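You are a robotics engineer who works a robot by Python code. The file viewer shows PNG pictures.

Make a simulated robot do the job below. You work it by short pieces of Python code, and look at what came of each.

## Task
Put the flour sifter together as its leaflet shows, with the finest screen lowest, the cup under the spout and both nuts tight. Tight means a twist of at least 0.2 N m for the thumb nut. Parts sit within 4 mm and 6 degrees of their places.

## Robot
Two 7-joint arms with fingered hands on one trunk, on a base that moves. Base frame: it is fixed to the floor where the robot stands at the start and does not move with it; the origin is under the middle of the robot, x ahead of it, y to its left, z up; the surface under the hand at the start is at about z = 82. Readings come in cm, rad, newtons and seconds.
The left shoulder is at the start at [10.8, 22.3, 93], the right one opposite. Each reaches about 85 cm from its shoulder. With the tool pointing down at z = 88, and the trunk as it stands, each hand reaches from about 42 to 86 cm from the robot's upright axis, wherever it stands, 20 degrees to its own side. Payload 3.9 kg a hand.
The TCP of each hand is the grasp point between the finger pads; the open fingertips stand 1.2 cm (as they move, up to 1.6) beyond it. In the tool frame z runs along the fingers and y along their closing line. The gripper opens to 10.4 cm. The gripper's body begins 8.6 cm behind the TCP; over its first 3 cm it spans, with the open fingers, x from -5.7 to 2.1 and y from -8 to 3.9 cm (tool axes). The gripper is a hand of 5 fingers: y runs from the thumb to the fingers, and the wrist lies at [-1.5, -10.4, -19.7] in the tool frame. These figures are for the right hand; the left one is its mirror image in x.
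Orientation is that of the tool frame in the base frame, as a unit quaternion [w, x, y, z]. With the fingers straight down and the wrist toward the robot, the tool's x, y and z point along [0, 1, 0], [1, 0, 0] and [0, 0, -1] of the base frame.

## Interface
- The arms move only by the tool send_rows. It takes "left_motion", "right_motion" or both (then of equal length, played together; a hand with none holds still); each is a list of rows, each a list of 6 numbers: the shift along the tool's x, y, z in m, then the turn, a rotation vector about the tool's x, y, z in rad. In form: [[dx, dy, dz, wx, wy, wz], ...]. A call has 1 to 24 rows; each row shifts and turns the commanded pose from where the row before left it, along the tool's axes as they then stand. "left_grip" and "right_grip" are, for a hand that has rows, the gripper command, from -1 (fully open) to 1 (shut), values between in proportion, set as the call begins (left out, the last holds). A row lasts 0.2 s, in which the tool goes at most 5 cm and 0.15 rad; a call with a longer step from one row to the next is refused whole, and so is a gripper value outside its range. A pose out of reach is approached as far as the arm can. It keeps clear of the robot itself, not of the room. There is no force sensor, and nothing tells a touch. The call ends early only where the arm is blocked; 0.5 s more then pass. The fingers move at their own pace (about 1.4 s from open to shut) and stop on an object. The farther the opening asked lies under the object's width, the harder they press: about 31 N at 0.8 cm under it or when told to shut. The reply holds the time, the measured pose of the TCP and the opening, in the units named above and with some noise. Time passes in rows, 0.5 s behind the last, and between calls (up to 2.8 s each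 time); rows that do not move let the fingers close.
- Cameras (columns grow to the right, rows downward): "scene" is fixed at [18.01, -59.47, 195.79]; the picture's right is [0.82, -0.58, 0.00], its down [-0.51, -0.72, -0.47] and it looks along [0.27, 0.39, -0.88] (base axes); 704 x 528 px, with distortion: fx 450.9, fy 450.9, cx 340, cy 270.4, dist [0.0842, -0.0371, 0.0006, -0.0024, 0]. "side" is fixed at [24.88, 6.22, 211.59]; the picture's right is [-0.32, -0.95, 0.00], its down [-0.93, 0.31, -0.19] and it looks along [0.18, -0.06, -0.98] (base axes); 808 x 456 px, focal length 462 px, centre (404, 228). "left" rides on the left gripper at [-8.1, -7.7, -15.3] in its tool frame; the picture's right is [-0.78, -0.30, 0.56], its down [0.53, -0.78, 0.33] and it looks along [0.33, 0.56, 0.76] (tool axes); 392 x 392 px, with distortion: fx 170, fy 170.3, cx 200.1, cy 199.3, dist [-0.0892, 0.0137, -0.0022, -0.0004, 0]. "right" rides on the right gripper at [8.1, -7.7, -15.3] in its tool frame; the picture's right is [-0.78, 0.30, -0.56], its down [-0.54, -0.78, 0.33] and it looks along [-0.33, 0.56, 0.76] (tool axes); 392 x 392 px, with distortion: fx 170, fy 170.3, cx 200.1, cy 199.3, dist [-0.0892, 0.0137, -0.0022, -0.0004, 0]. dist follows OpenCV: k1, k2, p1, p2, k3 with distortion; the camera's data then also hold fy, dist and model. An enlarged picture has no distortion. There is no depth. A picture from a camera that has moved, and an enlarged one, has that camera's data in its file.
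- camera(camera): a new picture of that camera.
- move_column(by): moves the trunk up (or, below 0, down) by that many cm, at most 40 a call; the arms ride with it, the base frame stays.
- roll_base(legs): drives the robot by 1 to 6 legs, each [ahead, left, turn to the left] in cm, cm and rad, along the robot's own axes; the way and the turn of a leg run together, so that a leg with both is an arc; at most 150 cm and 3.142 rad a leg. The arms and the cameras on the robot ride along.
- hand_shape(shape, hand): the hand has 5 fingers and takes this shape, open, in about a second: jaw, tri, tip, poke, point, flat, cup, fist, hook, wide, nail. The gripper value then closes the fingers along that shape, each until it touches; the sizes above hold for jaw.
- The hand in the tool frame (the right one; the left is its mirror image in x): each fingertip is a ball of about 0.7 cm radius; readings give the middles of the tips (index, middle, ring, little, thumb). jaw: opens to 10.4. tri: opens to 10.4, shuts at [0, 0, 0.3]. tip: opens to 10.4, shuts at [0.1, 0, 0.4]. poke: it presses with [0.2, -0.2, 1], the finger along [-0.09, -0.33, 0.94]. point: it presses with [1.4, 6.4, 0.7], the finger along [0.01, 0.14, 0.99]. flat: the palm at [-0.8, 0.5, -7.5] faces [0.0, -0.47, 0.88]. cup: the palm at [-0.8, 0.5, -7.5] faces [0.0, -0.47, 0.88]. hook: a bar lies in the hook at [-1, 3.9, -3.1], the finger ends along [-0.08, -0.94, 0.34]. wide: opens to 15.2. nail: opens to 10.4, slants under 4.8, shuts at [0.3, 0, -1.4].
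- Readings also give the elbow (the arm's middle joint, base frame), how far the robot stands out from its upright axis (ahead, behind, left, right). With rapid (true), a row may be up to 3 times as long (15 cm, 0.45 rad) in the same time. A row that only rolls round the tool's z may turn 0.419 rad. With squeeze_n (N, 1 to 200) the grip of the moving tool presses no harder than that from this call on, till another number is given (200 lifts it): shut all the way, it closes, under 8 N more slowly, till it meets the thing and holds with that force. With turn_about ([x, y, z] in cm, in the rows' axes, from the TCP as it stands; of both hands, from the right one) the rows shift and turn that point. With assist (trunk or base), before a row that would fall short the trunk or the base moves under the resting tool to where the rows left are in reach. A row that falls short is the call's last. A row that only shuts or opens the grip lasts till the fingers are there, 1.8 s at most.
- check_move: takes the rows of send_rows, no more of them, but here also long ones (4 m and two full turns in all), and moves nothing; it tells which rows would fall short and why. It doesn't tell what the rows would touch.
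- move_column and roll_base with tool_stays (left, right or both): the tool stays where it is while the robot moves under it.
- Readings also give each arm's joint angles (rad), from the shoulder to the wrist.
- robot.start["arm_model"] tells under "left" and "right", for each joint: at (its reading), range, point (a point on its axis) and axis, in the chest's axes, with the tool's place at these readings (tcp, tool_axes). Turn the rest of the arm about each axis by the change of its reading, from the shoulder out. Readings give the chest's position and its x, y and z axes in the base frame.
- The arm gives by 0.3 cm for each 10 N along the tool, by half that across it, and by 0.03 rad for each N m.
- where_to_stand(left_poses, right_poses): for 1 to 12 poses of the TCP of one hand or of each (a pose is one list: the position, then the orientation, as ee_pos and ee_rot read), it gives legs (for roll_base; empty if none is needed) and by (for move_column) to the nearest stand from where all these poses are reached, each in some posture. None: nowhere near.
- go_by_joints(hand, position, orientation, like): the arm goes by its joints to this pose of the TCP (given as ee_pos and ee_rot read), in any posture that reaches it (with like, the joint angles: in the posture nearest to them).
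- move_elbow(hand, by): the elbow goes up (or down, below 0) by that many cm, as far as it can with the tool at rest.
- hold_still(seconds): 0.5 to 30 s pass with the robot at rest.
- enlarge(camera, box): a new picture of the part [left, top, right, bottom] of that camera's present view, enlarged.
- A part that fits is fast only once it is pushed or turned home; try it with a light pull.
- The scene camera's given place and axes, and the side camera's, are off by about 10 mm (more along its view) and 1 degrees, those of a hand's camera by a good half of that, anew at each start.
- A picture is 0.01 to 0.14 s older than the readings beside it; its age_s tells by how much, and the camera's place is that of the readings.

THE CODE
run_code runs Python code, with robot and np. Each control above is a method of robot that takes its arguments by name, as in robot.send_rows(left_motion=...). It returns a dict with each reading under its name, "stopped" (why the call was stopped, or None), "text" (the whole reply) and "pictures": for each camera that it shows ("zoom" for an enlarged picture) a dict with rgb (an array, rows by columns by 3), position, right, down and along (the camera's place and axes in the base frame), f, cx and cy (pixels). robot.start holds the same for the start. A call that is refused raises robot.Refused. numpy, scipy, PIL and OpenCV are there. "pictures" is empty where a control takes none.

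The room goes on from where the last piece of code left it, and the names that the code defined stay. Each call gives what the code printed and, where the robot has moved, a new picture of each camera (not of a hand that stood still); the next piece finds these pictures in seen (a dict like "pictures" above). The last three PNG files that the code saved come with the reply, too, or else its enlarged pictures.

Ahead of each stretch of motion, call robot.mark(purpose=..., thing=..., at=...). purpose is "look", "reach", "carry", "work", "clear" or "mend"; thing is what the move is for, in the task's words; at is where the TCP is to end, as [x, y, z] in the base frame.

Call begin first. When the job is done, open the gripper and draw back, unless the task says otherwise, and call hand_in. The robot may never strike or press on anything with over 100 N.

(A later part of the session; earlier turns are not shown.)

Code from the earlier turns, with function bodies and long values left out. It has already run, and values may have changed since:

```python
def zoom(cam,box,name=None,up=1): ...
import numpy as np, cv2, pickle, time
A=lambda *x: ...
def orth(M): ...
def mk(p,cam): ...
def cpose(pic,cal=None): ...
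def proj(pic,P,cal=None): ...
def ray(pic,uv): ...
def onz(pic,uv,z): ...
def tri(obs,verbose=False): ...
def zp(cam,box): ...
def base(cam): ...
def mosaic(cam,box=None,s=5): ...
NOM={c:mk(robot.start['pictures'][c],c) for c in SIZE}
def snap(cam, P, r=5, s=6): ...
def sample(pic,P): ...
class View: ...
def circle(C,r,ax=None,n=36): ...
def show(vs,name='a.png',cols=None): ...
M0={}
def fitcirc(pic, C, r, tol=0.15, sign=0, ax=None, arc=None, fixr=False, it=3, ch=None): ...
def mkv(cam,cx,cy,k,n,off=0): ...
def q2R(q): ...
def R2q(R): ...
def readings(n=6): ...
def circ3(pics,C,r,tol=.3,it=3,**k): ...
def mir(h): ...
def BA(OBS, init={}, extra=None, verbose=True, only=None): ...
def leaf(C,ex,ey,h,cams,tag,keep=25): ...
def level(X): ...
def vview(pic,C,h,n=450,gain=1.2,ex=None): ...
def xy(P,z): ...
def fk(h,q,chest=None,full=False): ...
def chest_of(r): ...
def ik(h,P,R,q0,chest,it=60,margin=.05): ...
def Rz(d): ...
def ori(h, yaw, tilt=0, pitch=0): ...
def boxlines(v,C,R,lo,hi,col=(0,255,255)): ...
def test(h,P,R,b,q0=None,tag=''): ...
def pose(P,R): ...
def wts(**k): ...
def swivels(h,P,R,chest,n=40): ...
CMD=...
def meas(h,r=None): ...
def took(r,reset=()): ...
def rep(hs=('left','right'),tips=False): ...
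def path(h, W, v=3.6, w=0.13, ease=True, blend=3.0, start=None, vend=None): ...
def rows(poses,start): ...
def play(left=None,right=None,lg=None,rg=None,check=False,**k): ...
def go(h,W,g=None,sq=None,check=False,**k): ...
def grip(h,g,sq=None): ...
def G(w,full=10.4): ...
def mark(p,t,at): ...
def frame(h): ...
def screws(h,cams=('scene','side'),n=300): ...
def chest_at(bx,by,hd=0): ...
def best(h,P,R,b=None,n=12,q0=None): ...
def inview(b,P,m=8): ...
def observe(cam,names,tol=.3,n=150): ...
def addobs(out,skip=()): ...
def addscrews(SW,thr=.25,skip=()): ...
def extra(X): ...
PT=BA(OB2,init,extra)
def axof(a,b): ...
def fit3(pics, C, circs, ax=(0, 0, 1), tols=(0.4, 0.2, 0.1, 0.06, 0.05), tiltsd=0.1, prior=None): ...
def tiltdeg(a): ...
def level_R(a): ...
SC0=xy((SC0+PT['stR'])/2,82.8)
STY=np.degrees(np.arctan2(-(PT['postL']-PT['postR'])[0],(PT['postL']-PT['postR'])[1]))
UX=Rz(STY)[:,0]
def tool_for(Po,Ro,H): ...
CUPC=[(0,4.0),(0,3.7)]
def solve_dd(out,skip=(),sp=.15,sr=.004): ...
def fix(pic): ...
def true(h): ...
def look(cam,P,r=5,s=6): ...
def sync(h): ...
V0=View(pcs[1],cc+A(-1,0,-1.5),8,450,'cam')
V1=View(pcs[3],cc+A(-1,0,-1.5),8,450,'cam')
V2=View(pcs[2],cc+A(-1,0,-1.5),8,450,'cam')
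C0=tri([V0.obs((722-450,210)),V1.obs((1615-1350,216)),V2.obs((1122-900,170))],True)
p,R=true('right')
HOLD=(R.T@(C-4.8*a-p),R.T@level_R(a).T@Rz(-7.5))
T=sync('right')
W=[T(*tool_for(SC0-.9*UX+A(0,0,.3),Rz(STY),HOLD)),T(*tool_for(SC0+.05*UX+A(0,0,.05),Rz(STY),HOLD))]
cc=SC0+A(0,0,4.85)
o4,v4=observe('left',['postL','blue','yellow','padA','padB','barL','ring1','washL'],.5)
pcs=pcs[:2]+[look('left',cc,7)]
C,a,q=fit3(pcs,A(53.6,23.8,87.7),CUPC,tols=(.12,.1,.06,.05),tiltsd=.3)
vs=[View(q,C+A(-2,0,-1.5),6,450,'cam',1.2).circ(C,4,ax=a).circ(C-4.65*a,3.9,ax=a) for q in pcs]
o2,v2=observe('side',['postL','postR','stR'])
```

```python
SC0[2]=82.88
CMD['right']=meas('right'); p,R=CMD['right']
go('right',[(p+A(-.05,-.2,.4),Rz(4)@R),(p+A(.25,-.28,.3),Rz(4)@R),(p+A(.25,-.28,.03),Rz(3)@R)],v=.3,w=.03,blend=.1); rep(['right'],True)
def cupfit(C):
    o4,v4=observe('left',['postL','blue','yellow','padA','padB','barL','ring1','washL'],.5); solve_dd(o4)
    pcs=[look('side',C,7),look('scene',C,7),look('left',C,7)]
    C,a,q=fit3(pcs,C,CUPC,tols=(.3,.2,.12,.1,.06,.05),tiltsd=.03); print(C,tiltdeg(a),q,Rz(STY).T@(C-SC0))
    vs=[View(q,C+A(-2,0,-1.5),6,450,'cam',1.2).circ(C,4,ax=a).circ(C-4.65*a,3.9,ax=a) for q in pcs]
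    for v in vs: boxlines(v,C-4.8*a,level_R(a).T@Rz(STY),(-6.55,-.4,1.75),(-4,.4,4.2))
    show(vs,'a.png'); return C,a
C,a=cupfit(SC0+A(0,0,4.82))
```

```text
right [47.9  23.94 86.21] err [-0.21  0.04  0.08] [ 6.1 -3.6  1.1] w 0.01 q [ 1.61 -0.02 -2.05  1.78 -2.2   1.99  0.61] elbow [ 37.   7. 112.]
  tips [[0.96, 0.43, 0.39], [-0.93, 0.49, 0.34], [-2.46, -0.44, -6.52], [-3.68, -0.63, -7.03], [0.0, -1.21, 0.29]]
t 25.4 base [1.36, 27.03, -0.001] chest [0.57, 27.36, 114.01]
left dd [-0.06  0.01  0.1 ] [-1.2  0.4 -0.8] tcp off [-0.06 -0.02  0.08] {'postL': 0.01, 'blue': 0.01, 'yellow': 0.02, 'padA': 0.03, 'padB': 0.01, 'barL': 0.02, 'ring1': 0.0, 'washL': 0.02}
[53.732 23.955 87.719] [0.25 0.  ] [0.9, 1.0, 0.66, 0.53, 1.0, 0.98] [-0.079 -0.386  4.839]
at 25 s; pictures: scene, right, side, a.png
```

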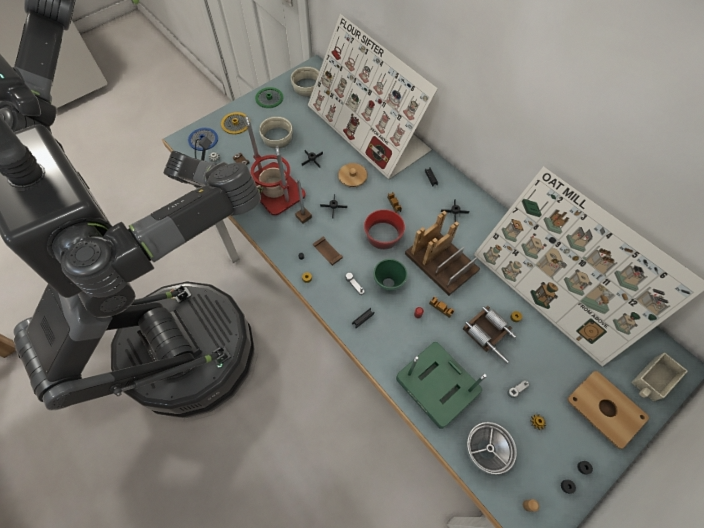

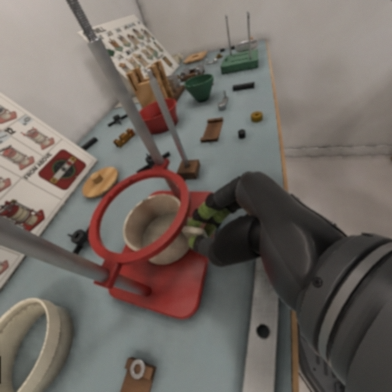

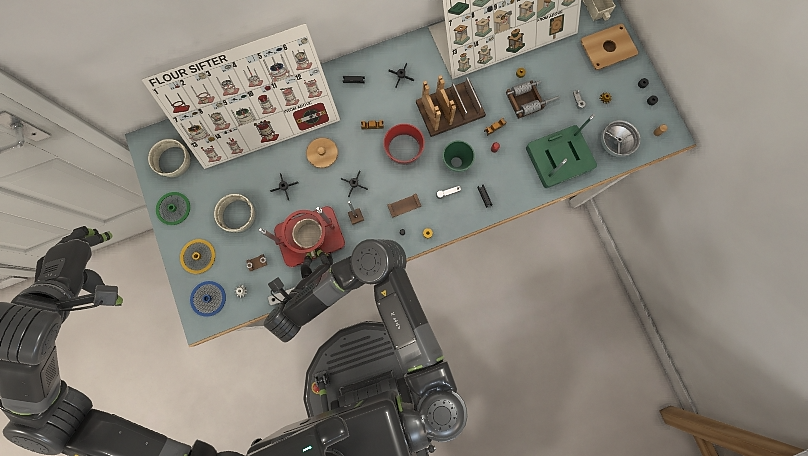

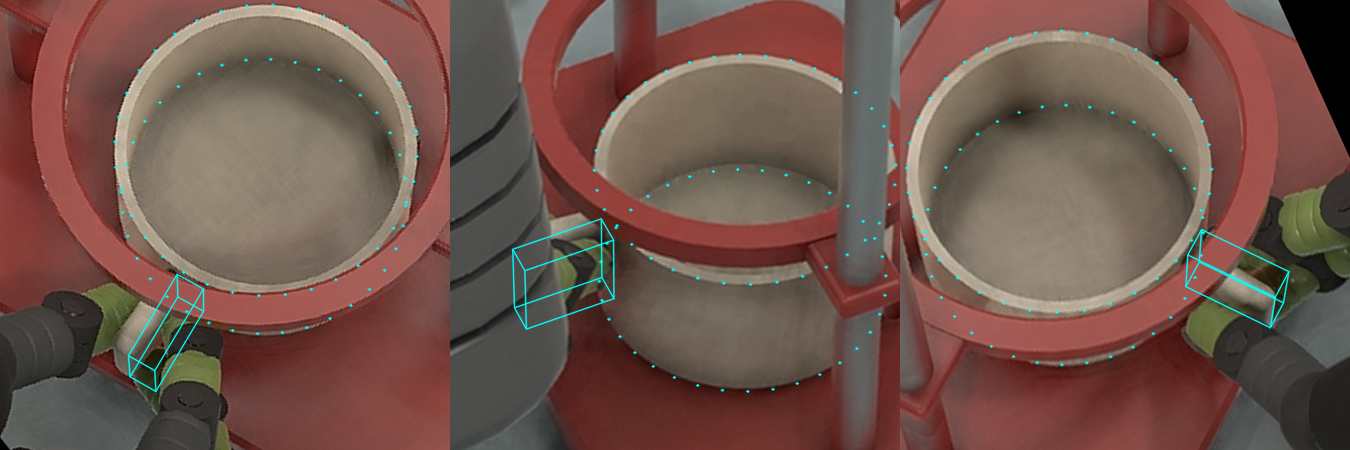

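```python
CMD['right']=meas('right'); p,R=CMD['right']
go('right',[(p+A(.45,.08,0),Rz(2)@R)],v=.2,w=.03); rep(['right'],True)
C,a=cupfit(SC0+A(0,0,4.82))
```

```text
right [48.08 24.13 86.24] err [-0.27  0.11  0.03] [-3.8  6.5 -7.8] w 0.09 q [ 1.64 -0.03 -2.07  1.79 -2.19  1.96  0.6 ] elbow [ 37.   7. 113.]
  tips [[0.97, 0.4, 0.24], [-1.15, 0.41, 0.3], [-2.46, -0.44, -6.52], [-3.68, -0.63, -7.03], [0.0, -1.21, 0.29]]
t 26.6 base [1.36, 27.03, -0.001] chest [0.48, 27.27, 113.88]
left dd [-0.06  0.09 -0.07] [-0.   1.6  1.8] tcp off [-0.1   0.1  -0.08] {'postL': 0.01, 'blue': 0.02, 'yellow': 0.03, 'padA': 0.04, 'padB': 0.02, 'barL': 0.02, 'ring1': 0.01, 'washL': 0.02}
[53.874 24.102 87.744] [ 0.59 -0.13] [0.99, 1.0, 0.63, 0.57, 0.99, 0.99] [ 0.071 -0.246  4.864]
at 27 s; pictures: scene, side, a.png
```

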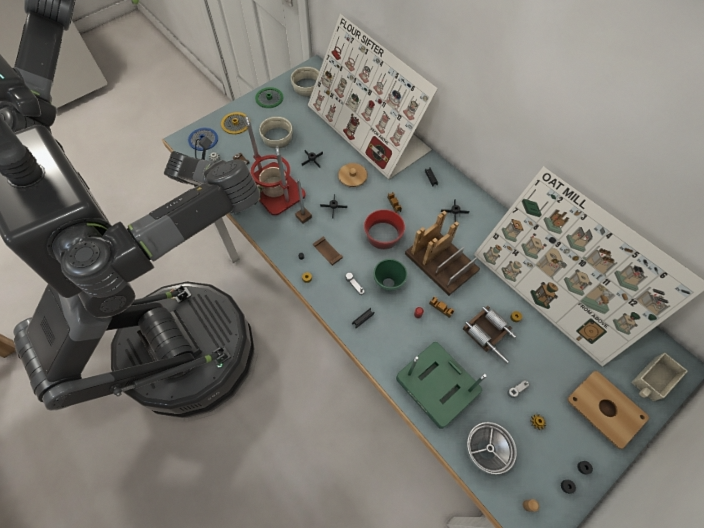

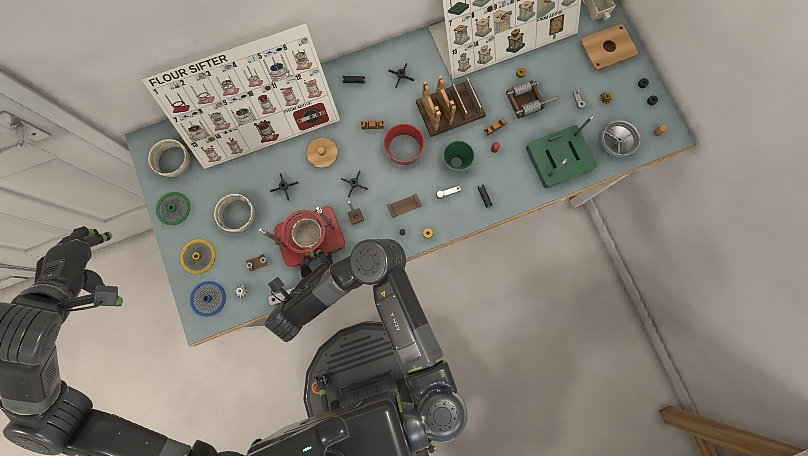

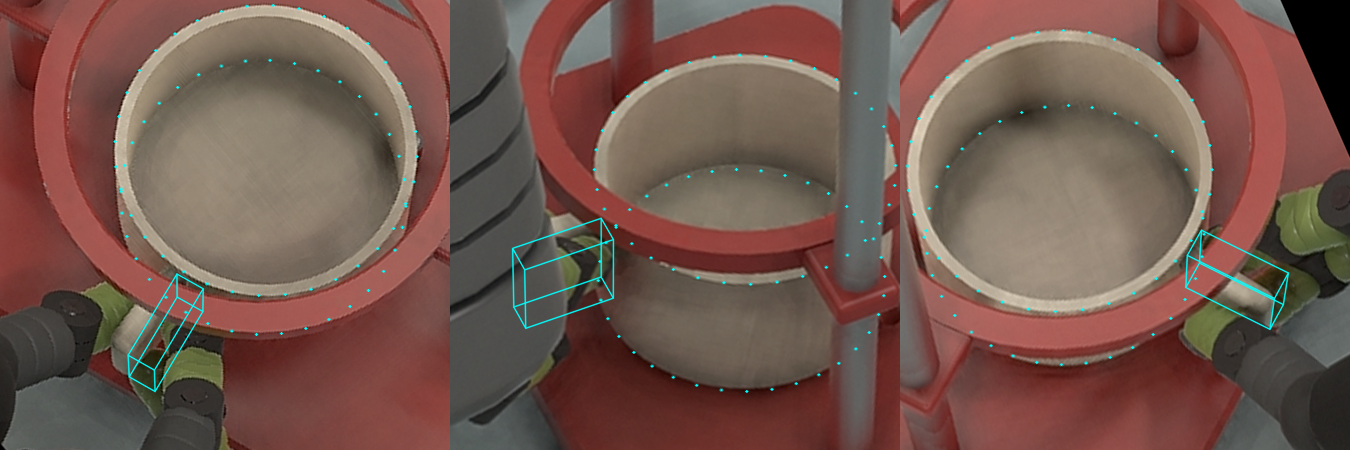

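```python
CMD['right']=meas('right'); p,R=CMD['right']
mark('clear','cup',[40,14,102])
grip('right',G(3.2))
go('right',[(p+A(-4,0,1.5),R),(A(40,14,102),ori('right',-55,25))],v=4); rep(['right'],True)
C,a=cupfit(SC0+A(0,0,4.82))
br=PT['lfBR']; bl=PT['lfBL']; ex=(br-bl)/np.linalg.norm(br-bl)
tl=tri([(NOM['side'],(142,78.7)),(NOM['scene'],(340.3,13.5))]); ey=bl-tl; ey-=ex*(ey@ex); ey/=np.linalg.norm(ey)
pl=look('left',bl+ex*24-ey*21,13,6); ps=look('scene',bl+ex*24-ey*21,13,6)
LF=lambda u,v:bl+ex*u-ey*v
show([View(ps,LF(u,v),4.2,600,(ex,ey),1.3) for u,v in[(17.5,21.5),(24.5,21),(31,21)]],'b.png')
```

```text
right [ 40.58  13.69 101.87] err [ 0.58 -0.31 -0.13] [-2.5 -2.5  4.6] w 3.35 q [ 2.26  0.58 -1.97  2.44 -1.87  1.63 -0.24] elbow [ 28. -12. 131.]
  tips [[0.86, 2.23, 0.35], [-0.87, 2.33, 0.34], [-2.5, -0.64, -5.57], [-3.58, -0.84, -6.19], [0.06, -2.48, 0.3]]
t 30.9 base [1.37, 27.03, -0.003] chest [0.42, 27.22, 114.48]
left dd [-0.    0.11 -0.  ] [-1.  -0.1 -0.8] tcp off [ 0.    0.09 -0.01] {'postL': 0.01, 'blue': 0.01, 'yellow': 0.03, 'padA': 0.04, 'padB': 0.01, 'barL': 0.02, 'ring1': 0.01, 'washL': 0.02}
[54.007 24.341 87.705] [ 0.07 -0.03] [0.99, 1.0, 0.57, 0.48, 0.93, 1.0] [ 0.216 -0.014  4.825]
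at 31 s; pictures: scene, right, side, a.png, b.png
```

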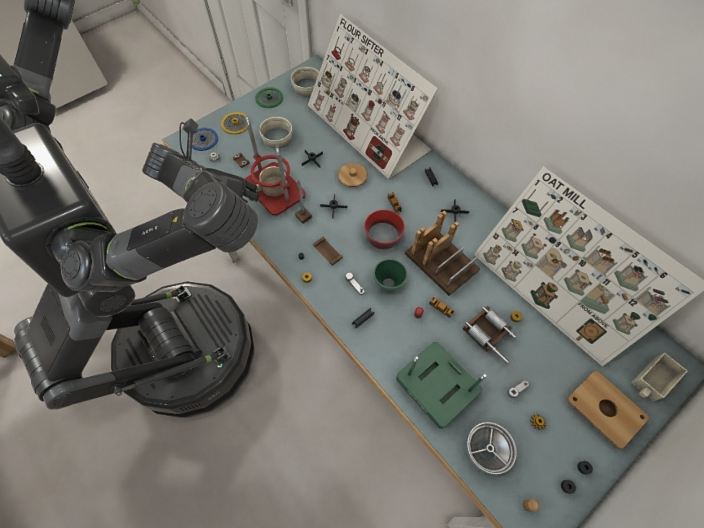

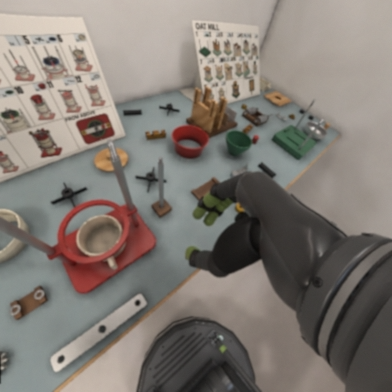

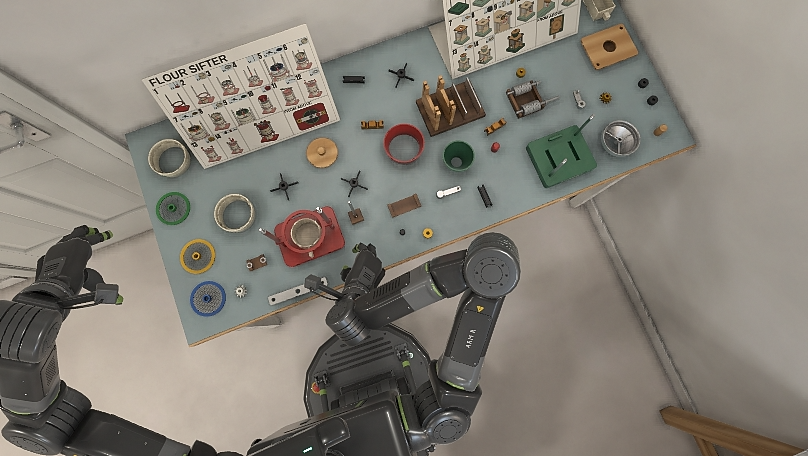

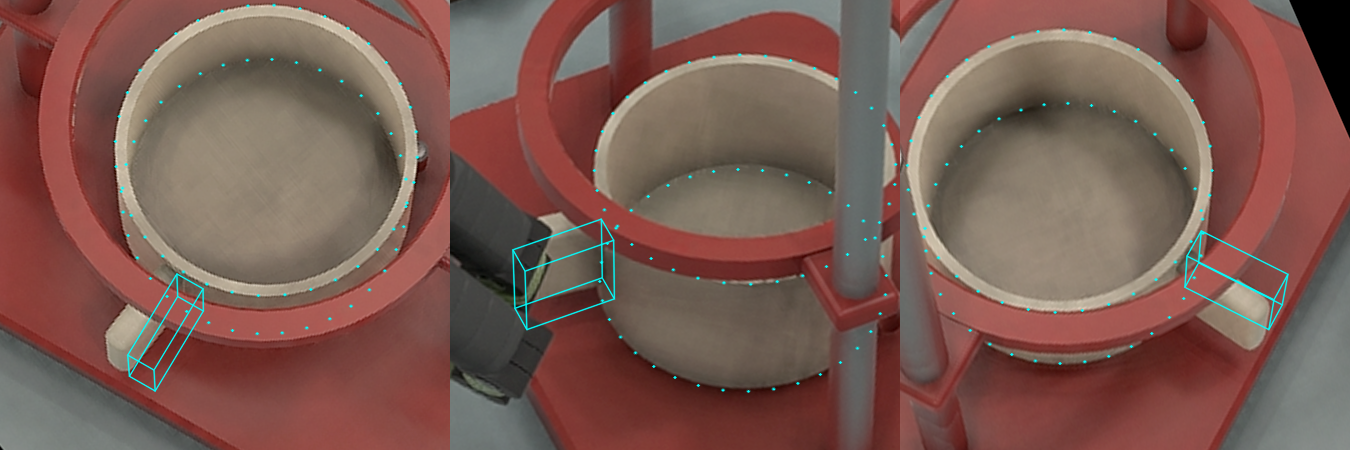

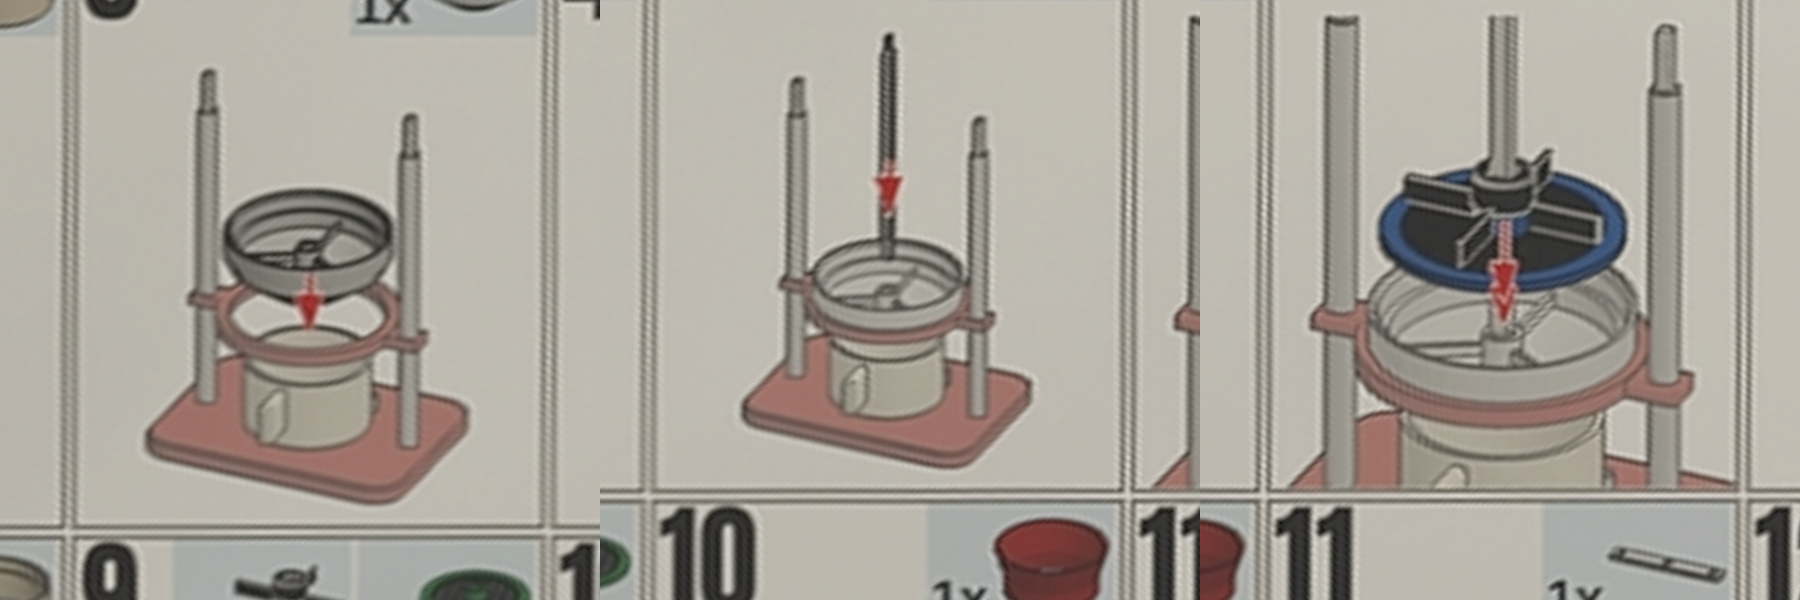

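```python
o1,v1=observe('right',['postR','stR','shaft','barM','barL','barR','washR','washL','padA','padB','hopper','cap'],.5); solve_dd(o1)
hp=C+Rz(0)@A(-5.3,0,-.65)
vs=[View(look(c,hp,3),hp,2.5,500,'top',1.2) for c in('right','side','left')]
for v in vs:
    for ang,col in((STY,(0,255,255)),(STY-6,(255,0,255))): v.line(A([xy(C,hp[2])+Rz(ang)@A(r,0,0) for r in(-3.5,-7)]),col)
show(vs,'a.png'); show(v1,'b.png')
```

```text
right dd [ 0.09 -0.09 -0.07] [-0.1  0.   2.5] tcp off [ 0.11 -0.09 -0.07] {'postR': 0.09, 'stR': 0.01, 'shaft': 0.23, 'barM': 0.02, 'barL': 0.01, 'barR': 0.01, 'washR': 0.01, 'washL': 0.01, 'padA': 0.03, 'padB': 0.01, 'hopper': 0.02, 'cap': 0.21}
at 31 s; pictures: a.png, b.png
```

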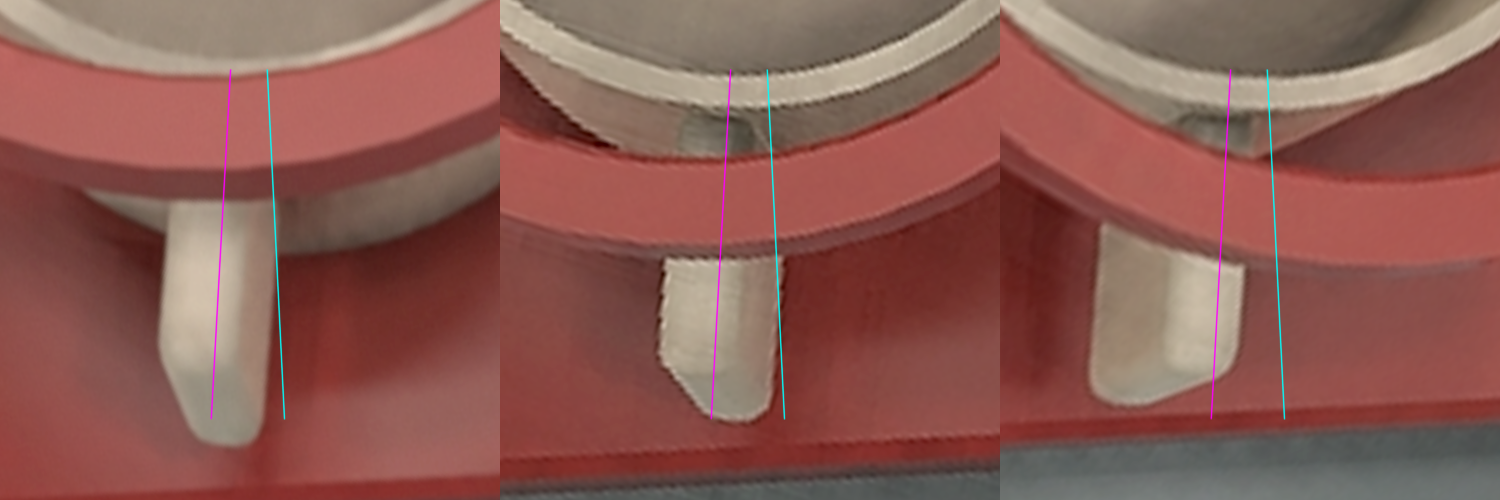

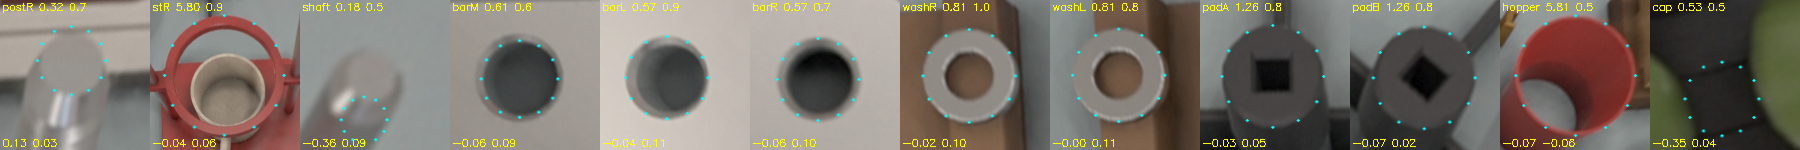

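```python
T=sync('right'); hd=STY-7.7
Rc=ori('right',hd-90,47); Pc=xy(C,82.88+3.2)+Rz(hd)@A(-5.65,0,0)
mark('mend','cup',Pc)
go('right',[T(Pc+A(-5,-1,2.5),Rc),T(Pc+A(-2.5,0,.8),Rc),T(Pc+A(-1,0,.2),Rc)],v=4,blend=2); rep(['right'],True)
o1,v1=observe('right',['stR','barM','barL','washR','washL'],.6); solve_dd(o1); print(true('right')[0],Pc)
T=sync('right'); go('right',[T(Pc,Rc)],v=.8); grip('right',1,sq=10); rep(['right'],True)
C,a=cupfit(C)
```

```text
right [47.3  24.93 86.44] err [0.03 0.02 0.09] [ 5.8 -1.5 -1.5] w 3.35 q [ 1.62 -0.1  -2.06  1.67 -2.06  2.    0.62] elbow [ 37.  10. 113.]
  tips [[0.86, 2.23, 0.35], [-0.87, 2.33, 0.34], [-2.5, -0.64, -5.57], [-3.58, -0.84, -6.19], [0.06, -2.48, 0.3]]
t 33.3 base [1.37, 27.03, -0.003] chest [0.51, 27.31, 114.44]
right dd [ 0.02 -0.16 -0.11] [-1.5  0.3  0.4] tcp off [ 0.02 -0.19 -0.1 ] {'stR': 0.01, 'barM': 0.0, 'washR': 0.0}
[47.318 24.743 86.342] [48.378 24.821 86.08 ]
right [48.23 25.12 86.08] err [-0.13  0.11 -0.1 ] [-3.5  3.6 -4.9] w 0.41 q [ 1.6  -0.1  -2.04  1.63 -2.09  2.    0.57] elbow [ 37.  10. 112.]
  tips [[0.9, 0.59, 0.38], [-0.87, 0.5, 0.46], [-2.49, -0.64, -6.09], [-3.54, -0.66, -6.69], [0.05, -1.35, 0.24]]
t 36.6 base [1.37, 27.03, -0.003] chest [0.6, 27.35, 114.43]
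left dd [-0.    0.14 -0.03] [-0.5  0.6 -0.2] tcp off [-0.01  0.13 -0.04] {'postL': 0.01, 'blue': 0.02, 'yellow': 0.02, 'padA': 0.04, 'padB': 0.01, 'barL': 0.03, 'ring1': 0.01, 'washL': 0.02}
[54.098 24.372 87.762] [0.85 0.53] [0.99, 1.0, 0.51, 0.5, 0.92, 1.0] [0.307 0.012 4.882]
at 37 s; pictures: scene, right, side, a.png
```

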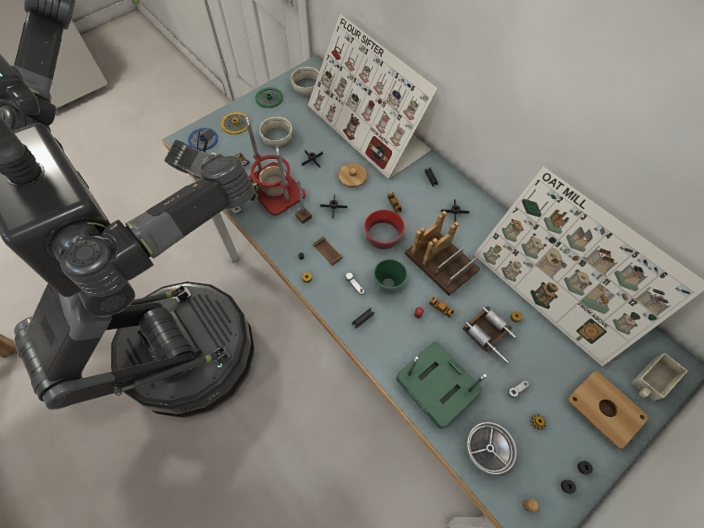

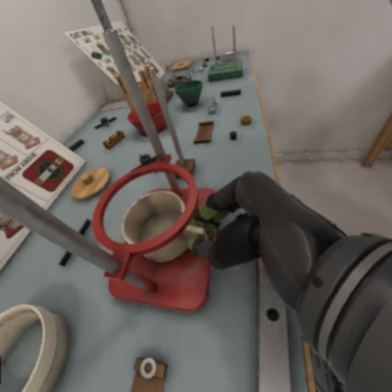

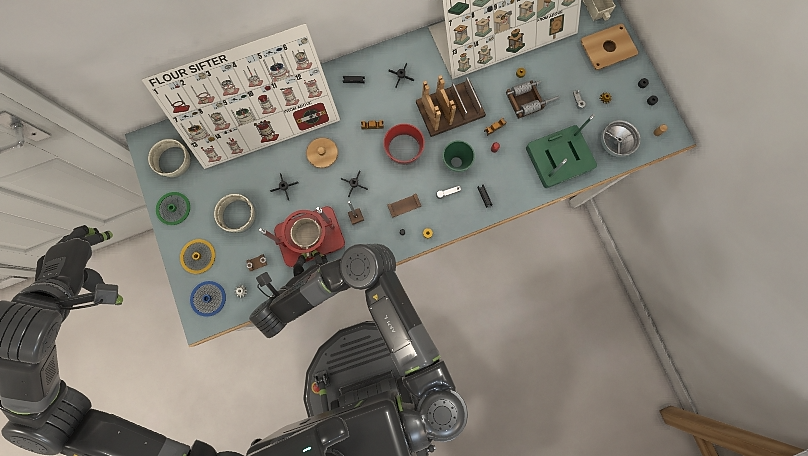

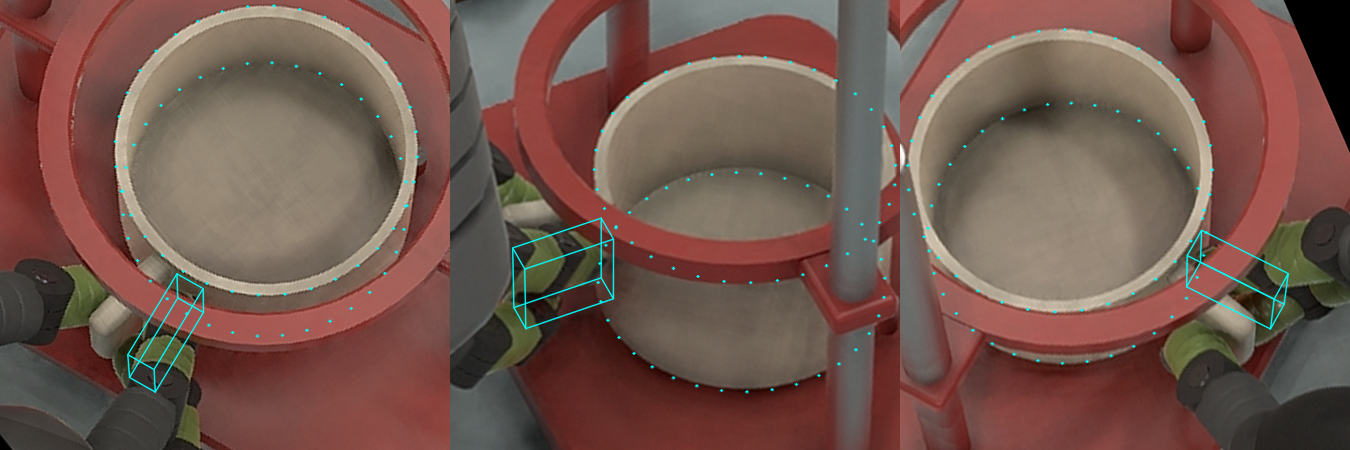

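```python
def handle(C):
    hp=C+A(-5.3,0,-.65)
    vs=[View(look(c,hp,3),hp,2.5,400,'top',1.2) for c in('side','left')]
    for v in vs:
        for ang,col in((STY,(0,255,255)),(STY-6,(255,0,255)),(STY+6,(255,0,255))): v.line(A([xy(C,hp[2])+Rz(ang)@A(r,0,0) for r in(-3.5,-7)]),col)
    show(vs,'a.png')
CMD['right']=meas('right'); p,R=CMD['right']
go('right',[(p+A(-.35,-.2,.15),Rz(4)@R),(p+A(-.35,-1.1,.15),Rz(13)@R),(p+A(-.3,-1.15,-.05),Rz(13)@R)],v=.4,w=.05,blend=.1); rep(['right'],True)
C,a=cupfit(SC0+A(0,0,4.82)); handle(C)
```

```text
right [48.11 24.02 86.12] err [0.18 0.05 0.09] [ 0.  -1.3 -0.1] w 0.53 q [ 1.65 -0.   -2.11  1.84 -2.24  1.9   0.51] elbow [ 37.   7. 114.]
  tips [[0.9, 0.59, 0.38], [-0.91, 0.62, 0.25], [-2.49, -0.32, -6.66], [-3.74, -0.57, -7.18], [0.05, -1.35, 0.24]]
t 38.3 base [1.37, 27.03, -0.003] chest [0.52, 27.25, 114.56]
left dd [-0.03  0.13 -0.02] [-0.5  0.3 -0.2] tcp off [-0.03  0.12 -0.03] {'postL': 0.01, 'blue': 0.02, 'yellow': 0.02, 'padA': 0.04, 'padB': 0.01, 'barL': 0.02, 'ring1': 0.01, 'washL': 0.02}
[53.83  24.52  87.767] [0.85 0.42] [1.0, 1.0, 0.5, 0.47, 0.77, 0.94] [0.047 0.173 4.887]
at 38 s; pictures: scene, right, side, a.png
```

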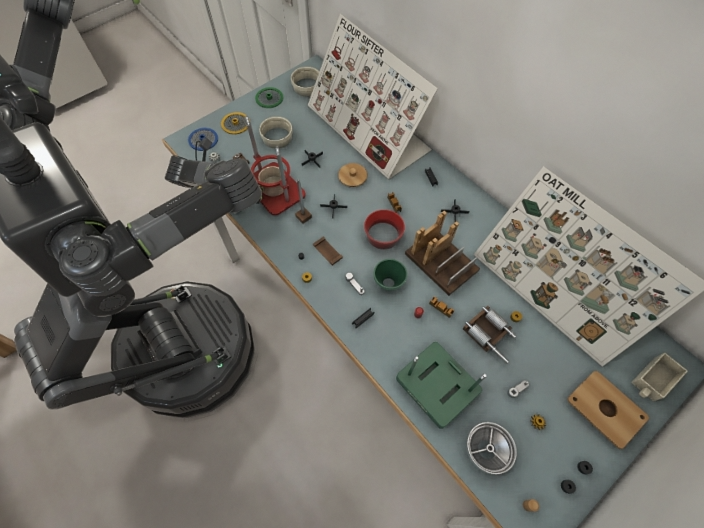

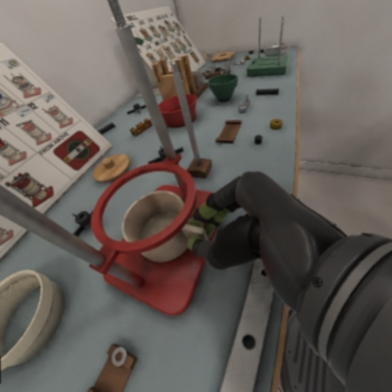

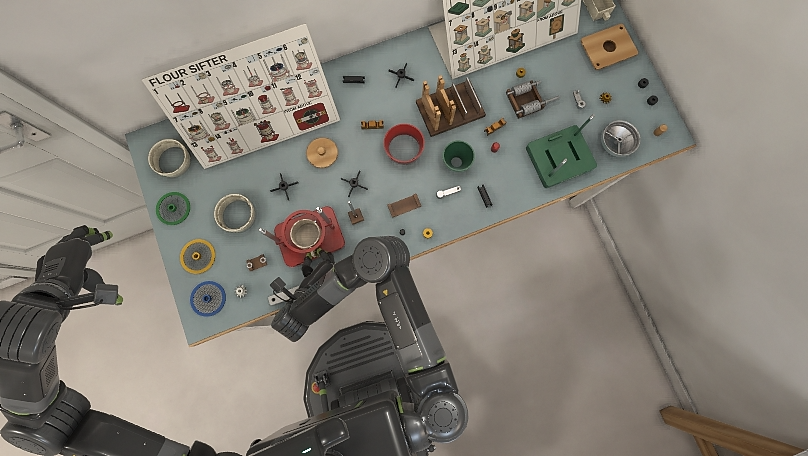

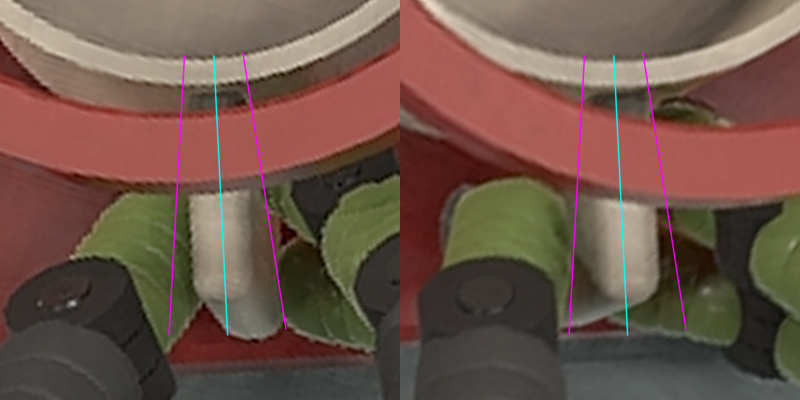

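```python
CMD['right']=meas('right'); p,R=CMD['right']
mark('clear','cup',[44,-6,108])
grip('right',G(3.2))
go('right',[(p+A(-4,0,1.5),R),(A(40,12,99),ori('right',-55,25)),(A(44,-6,108),ori('right',-5,0))],v=4.2); rep(['right'],True)
C,a=cupfit(SC0+A(0,0,4.82)); handle(C); PT['cup']=C
Pf=xy(PT['funR'],85.6)
for b in [(10,-8),(13,-8),(13,-12),(16,-5)]: print(b,best('right',Pf,ori('right',38,-3),b))
for b in [(10,8),(13,12),(13,18),(16,15)]: print(b,best('right',xy(SC0,92),ori('right',3,-3),b),best('right',xy(SC0,112),ori('right',3,-3),b))
```

```text
right [ 44.1   -6.15 107.9 ] err [ 0.1  -0.15 -0.1 ] [ 1.4 -1.5  1. ] w 3.27 q [ 2.44  1.32 -2.    2.13 -1.72  1.35 -2.25] elbow [ 12. -26. 121.]
  tips [[0.82, 2.33, 0.4], [-0.88, 2.33, 0.42], [-2.48, -0.63, -5.49], [-3.64, -0.89, -6.17], [0.02, -2.42, 0.3]]
t 44.4 base [1.37, 27.03, -0.003] chest [0.37, 27.11, 114.55]
left dd [0.03 0.15 0.03] [ 0.2  0.9 -1. ] tcp off [0.02 0.15 0.03] {'postL': 0.01, 'blue': 0.02, 'yellow': 0.02, 'padA': 0.04, 'padB': 0.01, 'barL': 0.02, 'ring1': 0.01, 'washL': 0.01}
[53.832 24.439 87.701] [ 0.1  -0.04] [1.0, 1.0, 0.56, 0.47, 0.82, 1.0] [0.045 0.093 4.821]
(10, -8) None
(13, -8) None
(13, -12) None
(16, -5) None
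(10, 8) (0.23, array([ 1.65, -0.17, -1.67,  1.51, -2.19,  1.57, -1.5 ]), array([ 45.,  -7., 115.])) (0.23, array([ 2.17, -0.17, -1.6 ,  1.36, -1.67,  1.55, -1.69]), array([ 40.,  -7., 131.]))
(13, 12) (0.35, array([ 1.65, -0.05, -1.66,  1.75, -2.2 ,  1.64, -1.4 ]), array([ 48.,  -6., 115.])) (0.36, array([ 2.21, -0.04, -1.59,  1.59, -1.64,  1.57, -1.58]), array([ 43.,  -7., 132.]))
(13, 18) (0.49, array([ 1.85,  0.09, -1.85,  1.93, -2.08,  1.46, -1.28]), array([ 48.,  -5., 121.])) (0.53, array([ 2.38,  0.13, -1.77,  1.78, -1.5 ,  1.39, -1.58]), array([ 40.,  -6., 136.]))
(16, 15) (0.39, array([ 1.8 , -0.01, -1.79,  1.92, -2.09,  1.57, -1.23]), array([ 51.,  -5., 119.])) (0.45, array([ 2.3 ,  0.05, -1.63,  1.77, -1.56,  1.53, -1.49]), array([ 44.,  -7., 135.]))
at 44 s; pictures: scene, right, side, a.png
```

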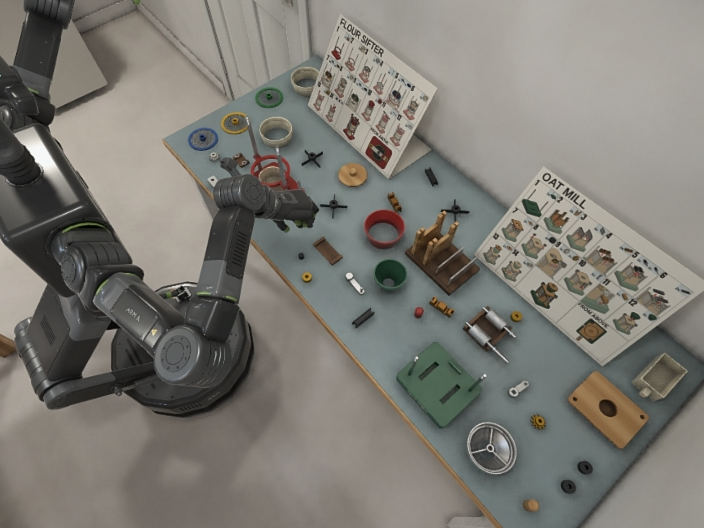

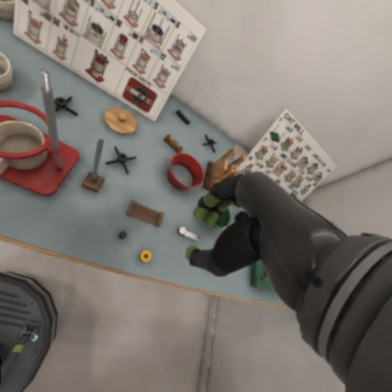

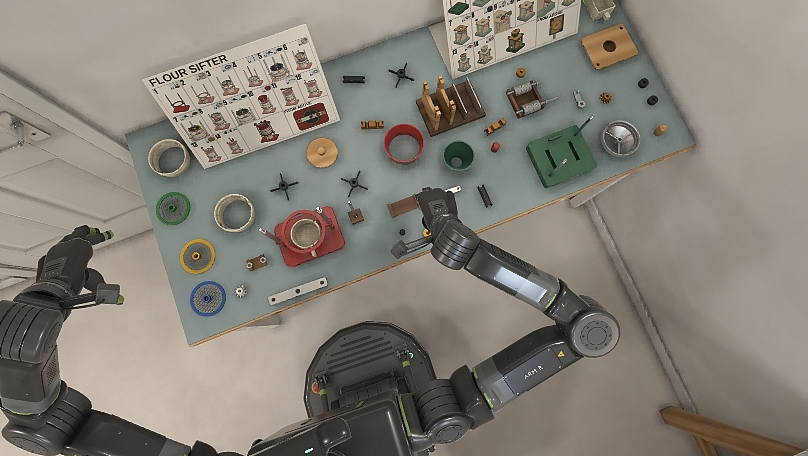

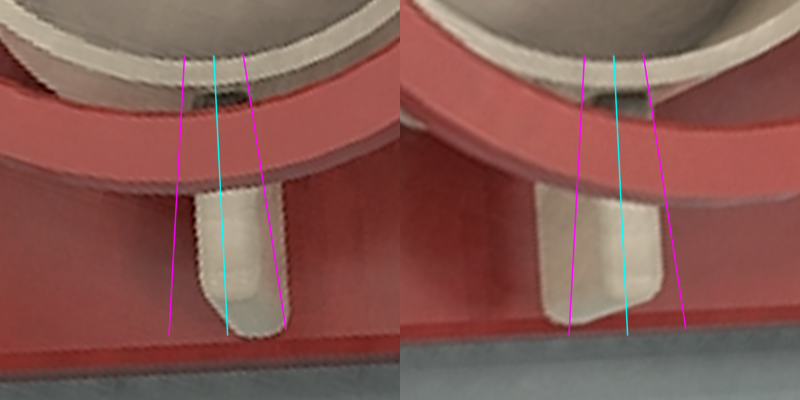

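```python
for b in [(14,8),(17,10),(20,12)]: print(b,best('right',Pf,ori('right',-90,-3),b),best('right',Pf+A(0,0,20),ori('right',-90,-3),b),best('right',xy(SC0,92),ori('right',-5,-3),b),best('right',xy(SC0,112),ori('right',-5,-3),b),sep='\n   ')
v=View(look('scene',PT['funR'],8),PT['funnel']-A(0,0,.3),14,700,'top').grid(2)
v2=View(M0['scene'],PT['funnel']-A(0,0,.3),6,700,'top')
for ang in(38,158,278): v2.line(A([PT['funnel']-A(0,0,.3)+Rz(ang)@A(r,0,0) for r in(1,5)]))
v=View(M0['scene'],PT['funnel']-A(0,0,1),16,700,'top').grid(2)
show([v,v2],'a.png')
```

```text
(14, 8)
   (0.76, array([ 1.55,  1.35, -1.81,  0.97, -2.08,  1.17, -1.75]), array([ 26., -46., 113.]))
   (0.45, array([ 2.17,  1.32, -1.91,  0.94, -2.18,  1.56, -2.05]), array([ 26., -46., 119.]))
   (0.18, array([ 1.6 , -0.22, -1.62,  1.57, -2.21,  1.76, -1.32]), array([ 48.,  -5., 113.]))
   (0.19, array([ 2.21, -0.21, -1.57,  1.42, -1.62,  1.67, -1.47]), array([ 43.,  -6., 132.]))
(17, 10)
   (0.78, array([ 1.52,  1.42, -1.76,  0.99, -2.08,  1.13, -1.79]), array([ 27., -44., 113.]))
   (0.45, array([ 2.19,  1.39, -1.88,  0.96, -2.23,  1.55, -2.11]), array([ 27., -44., 118.]))
   (0.19, array([ 1.81, -0.21, -1.78,  1.73, -1.99,  1.63, -1.11]), array([ 51.,  -4., 120.]))
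   (0.25, array([ 2.24, -0.15, -1.55,  1.58, -1.58,  1.69, -1.38]), array([ 46.,  -5., 133.]))
(20, 12)
   (0.8, array([ 1.49,  1.48, -1.75,  0.99, -2.07,  1.09, -1.85]), array([ 28., -43., 113.]))
   (0.48, array([ 2.41,  1.44, -2.08,  0.96, -2.22,  1.52, -2.17]), array([ 28., -43., 118.]))
   (0.22, array([ 1.82, -0.18, -1.78,  1.87, -1.98,  1.68, -1.01]), array([ 54.,  -2., 120.]))
   (0.3, array([ 2.46, -0.11, -1.68,  1.71, -1.38,  1.51, -1.31]), array([ 45.,  -5., 138.]))
at 44 s; pictures: a.png
```

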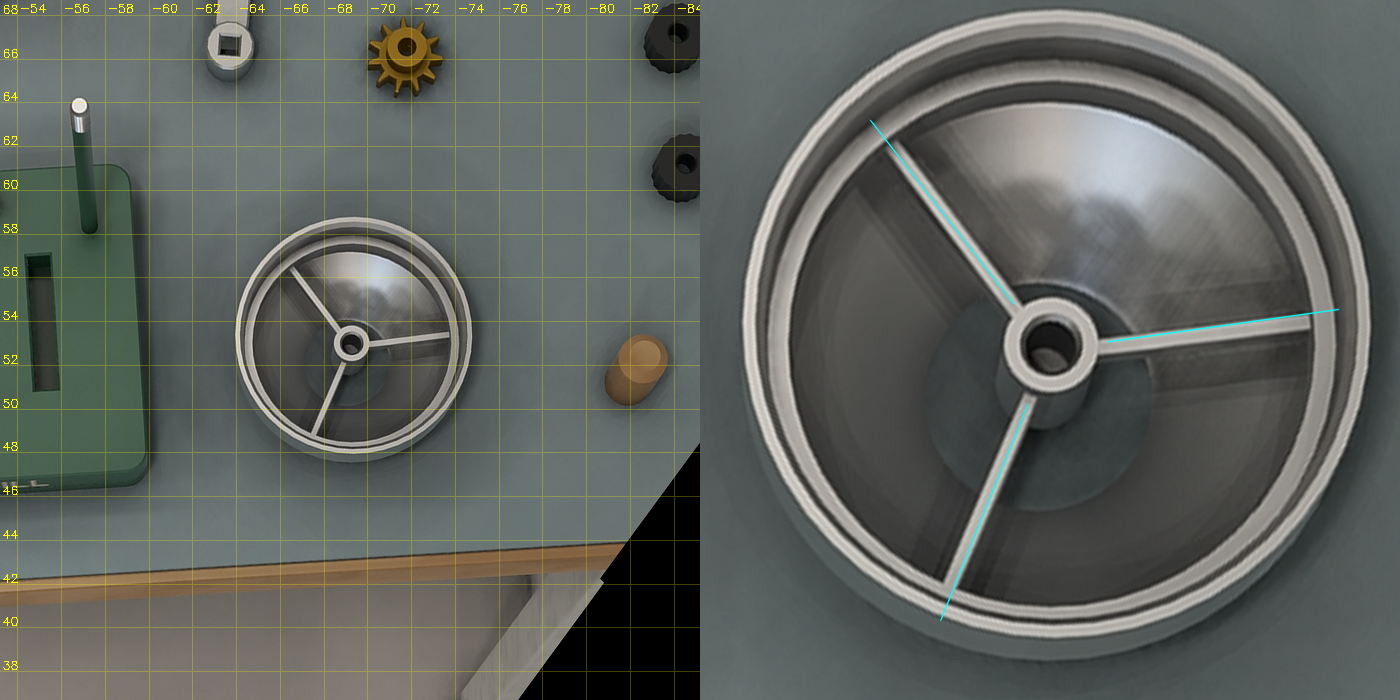

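```python
mark('reach','funnel',Pf)
took(robot.roll_base(legs=[[14.8,-17,0]]),('left','right'))
took(robot.hand_shape(shape='wide',hand='right'),('right',)); rep(tips=True)
Rf=ori('right',-88,-3); Pf=xy(PT['funR'],85.65)+Rf[:,0]*.3
W=[(A(55,-55,107),ori('right',-60,0)),(Pf+A(0,0,16),Rf),(Pf+A(0,0,7),Rf)]
print(go('right',W+[(Pf,Rf)],check=True))
```

```text
left [ 62.99  35.07 130.88] err [-0.15  0.28 -0.09] [-1.4 -1.4  0. ] w 10.39 q [ 2.12  0.71 -1.02  1.47  1.38 -2.    0.68] elbow [ 42.  52. 127.]
  tips [[-0.58, 5.81, 0.34], [1.11, 5.91, 0.44], [2.75, 5.99, -0.04], [4.29, 5.73, -1.92], [-0.03, -5.9, 0.14]]
right [ 58.93 -23.15 107.86] err [0. 0. 0.] [0. 0. 0.] w 14.69 q [ 2.44  1.32 -2.    2.13 -1.72  1.35 -2.25] elbow [ 26. -44. 121.]
  tips [[0.6, 8.2, -1.37], [-1.1, 7.79, -0.91], [-2.82, 7.93, -1.39], [-4.7, 7.05, -2.94], [-0.11, -8.19, -1.26]]
t 47.5 base [16.49, 10.11, -0.001] chest [15.2, 9.95, 114.59]
every row is in reach
right fingertips at the last pose, as now bent (base frame): [[54.0, -77.3, 87.0], [52.3, -77.1, 86.6], [50.6, -77.2, 87.2], [48.8, -76.3, 88.8], [52.8, -61.0, 87.0]]
at 48 s; pictures: scene, right, left, side
```

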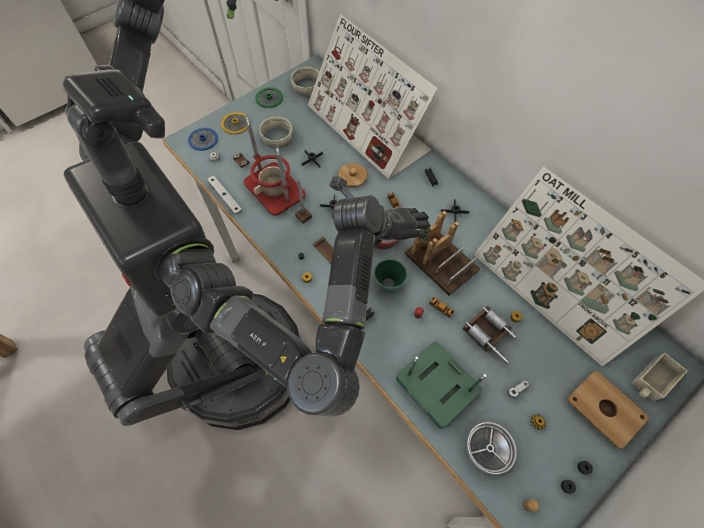

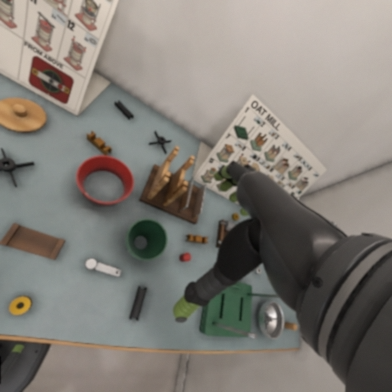

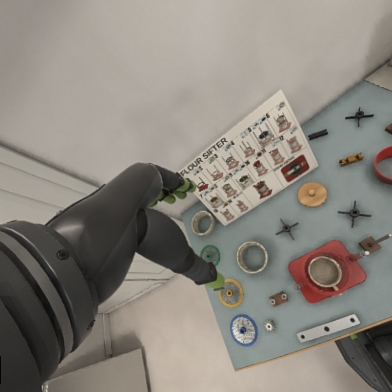

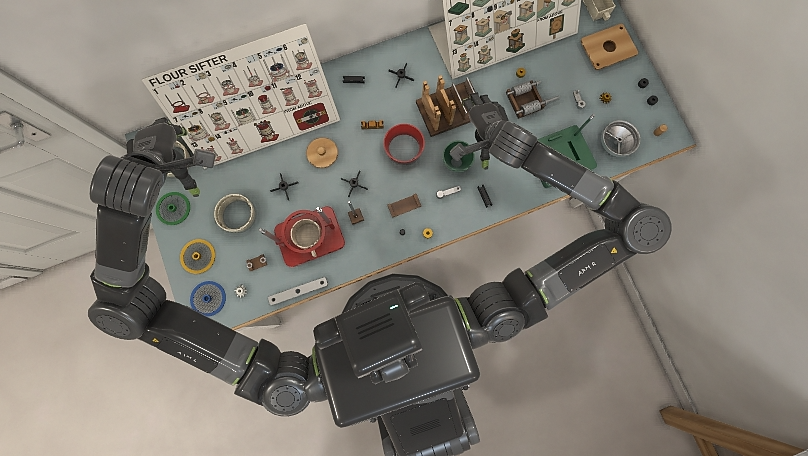

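```python
W=[(A(55,-57,107),ori('right',-62,0)),(Pf+A(0,0,16),Rf),(Pf+A(0,0,6),Rf)]
go('right',W,g=G(12.2,15.2),v=4); rep(['right'],True)
o1,v1=observe('right',['funnel','funR','crank','gp1','nut2','bh1'],.5); solve_dd(o1,('gp1','bh1')); show(v1,'b.png')
p,R=true('right'); print(p,Pf)
show([View(look('scene',p+A(0,3,4),12,4),p+A(0,3,4),13,600,'cam',1.3),View(look('side',p+A(0,3,4),12,4),p+A(0,3,4),13,600,'cam',1.3)],'a.png')
```

```text
right [ 52.91 -69.11  91.6 ] err [-0.1   0.06 -0.03] [ 2.8  1.7 -5. ] w 12.33 q [ 1.92  1.43 -2.04  1.02 -2.07  1.23 -1.89] elbow [ 26. -44. 116.]
  tips [[0.61, 6.79, -0.31], [-1.08, 6.74, -0.17], [-2.71, 6.93, -0.5], [-4.26, 6.55, -2.5], [0.01, -6.89, -0.42]]
t 52.1 base [16.49, 10.11, -0.001] chest [15.13, 9.83, 114.58]
right dd [0.35 0.05 0.16] [ 0.3 -2.4 -0.2] tcp off [0.38 0.06 0.14] {'funnel': 0.01, 'funR': 0.01, 'crank': 0.01}
[ 53.29  -69.051  91.739] [ 53.008 -69.17   85.634]
at 52 s; pictures: scene, right, side, b.png, a.png
```

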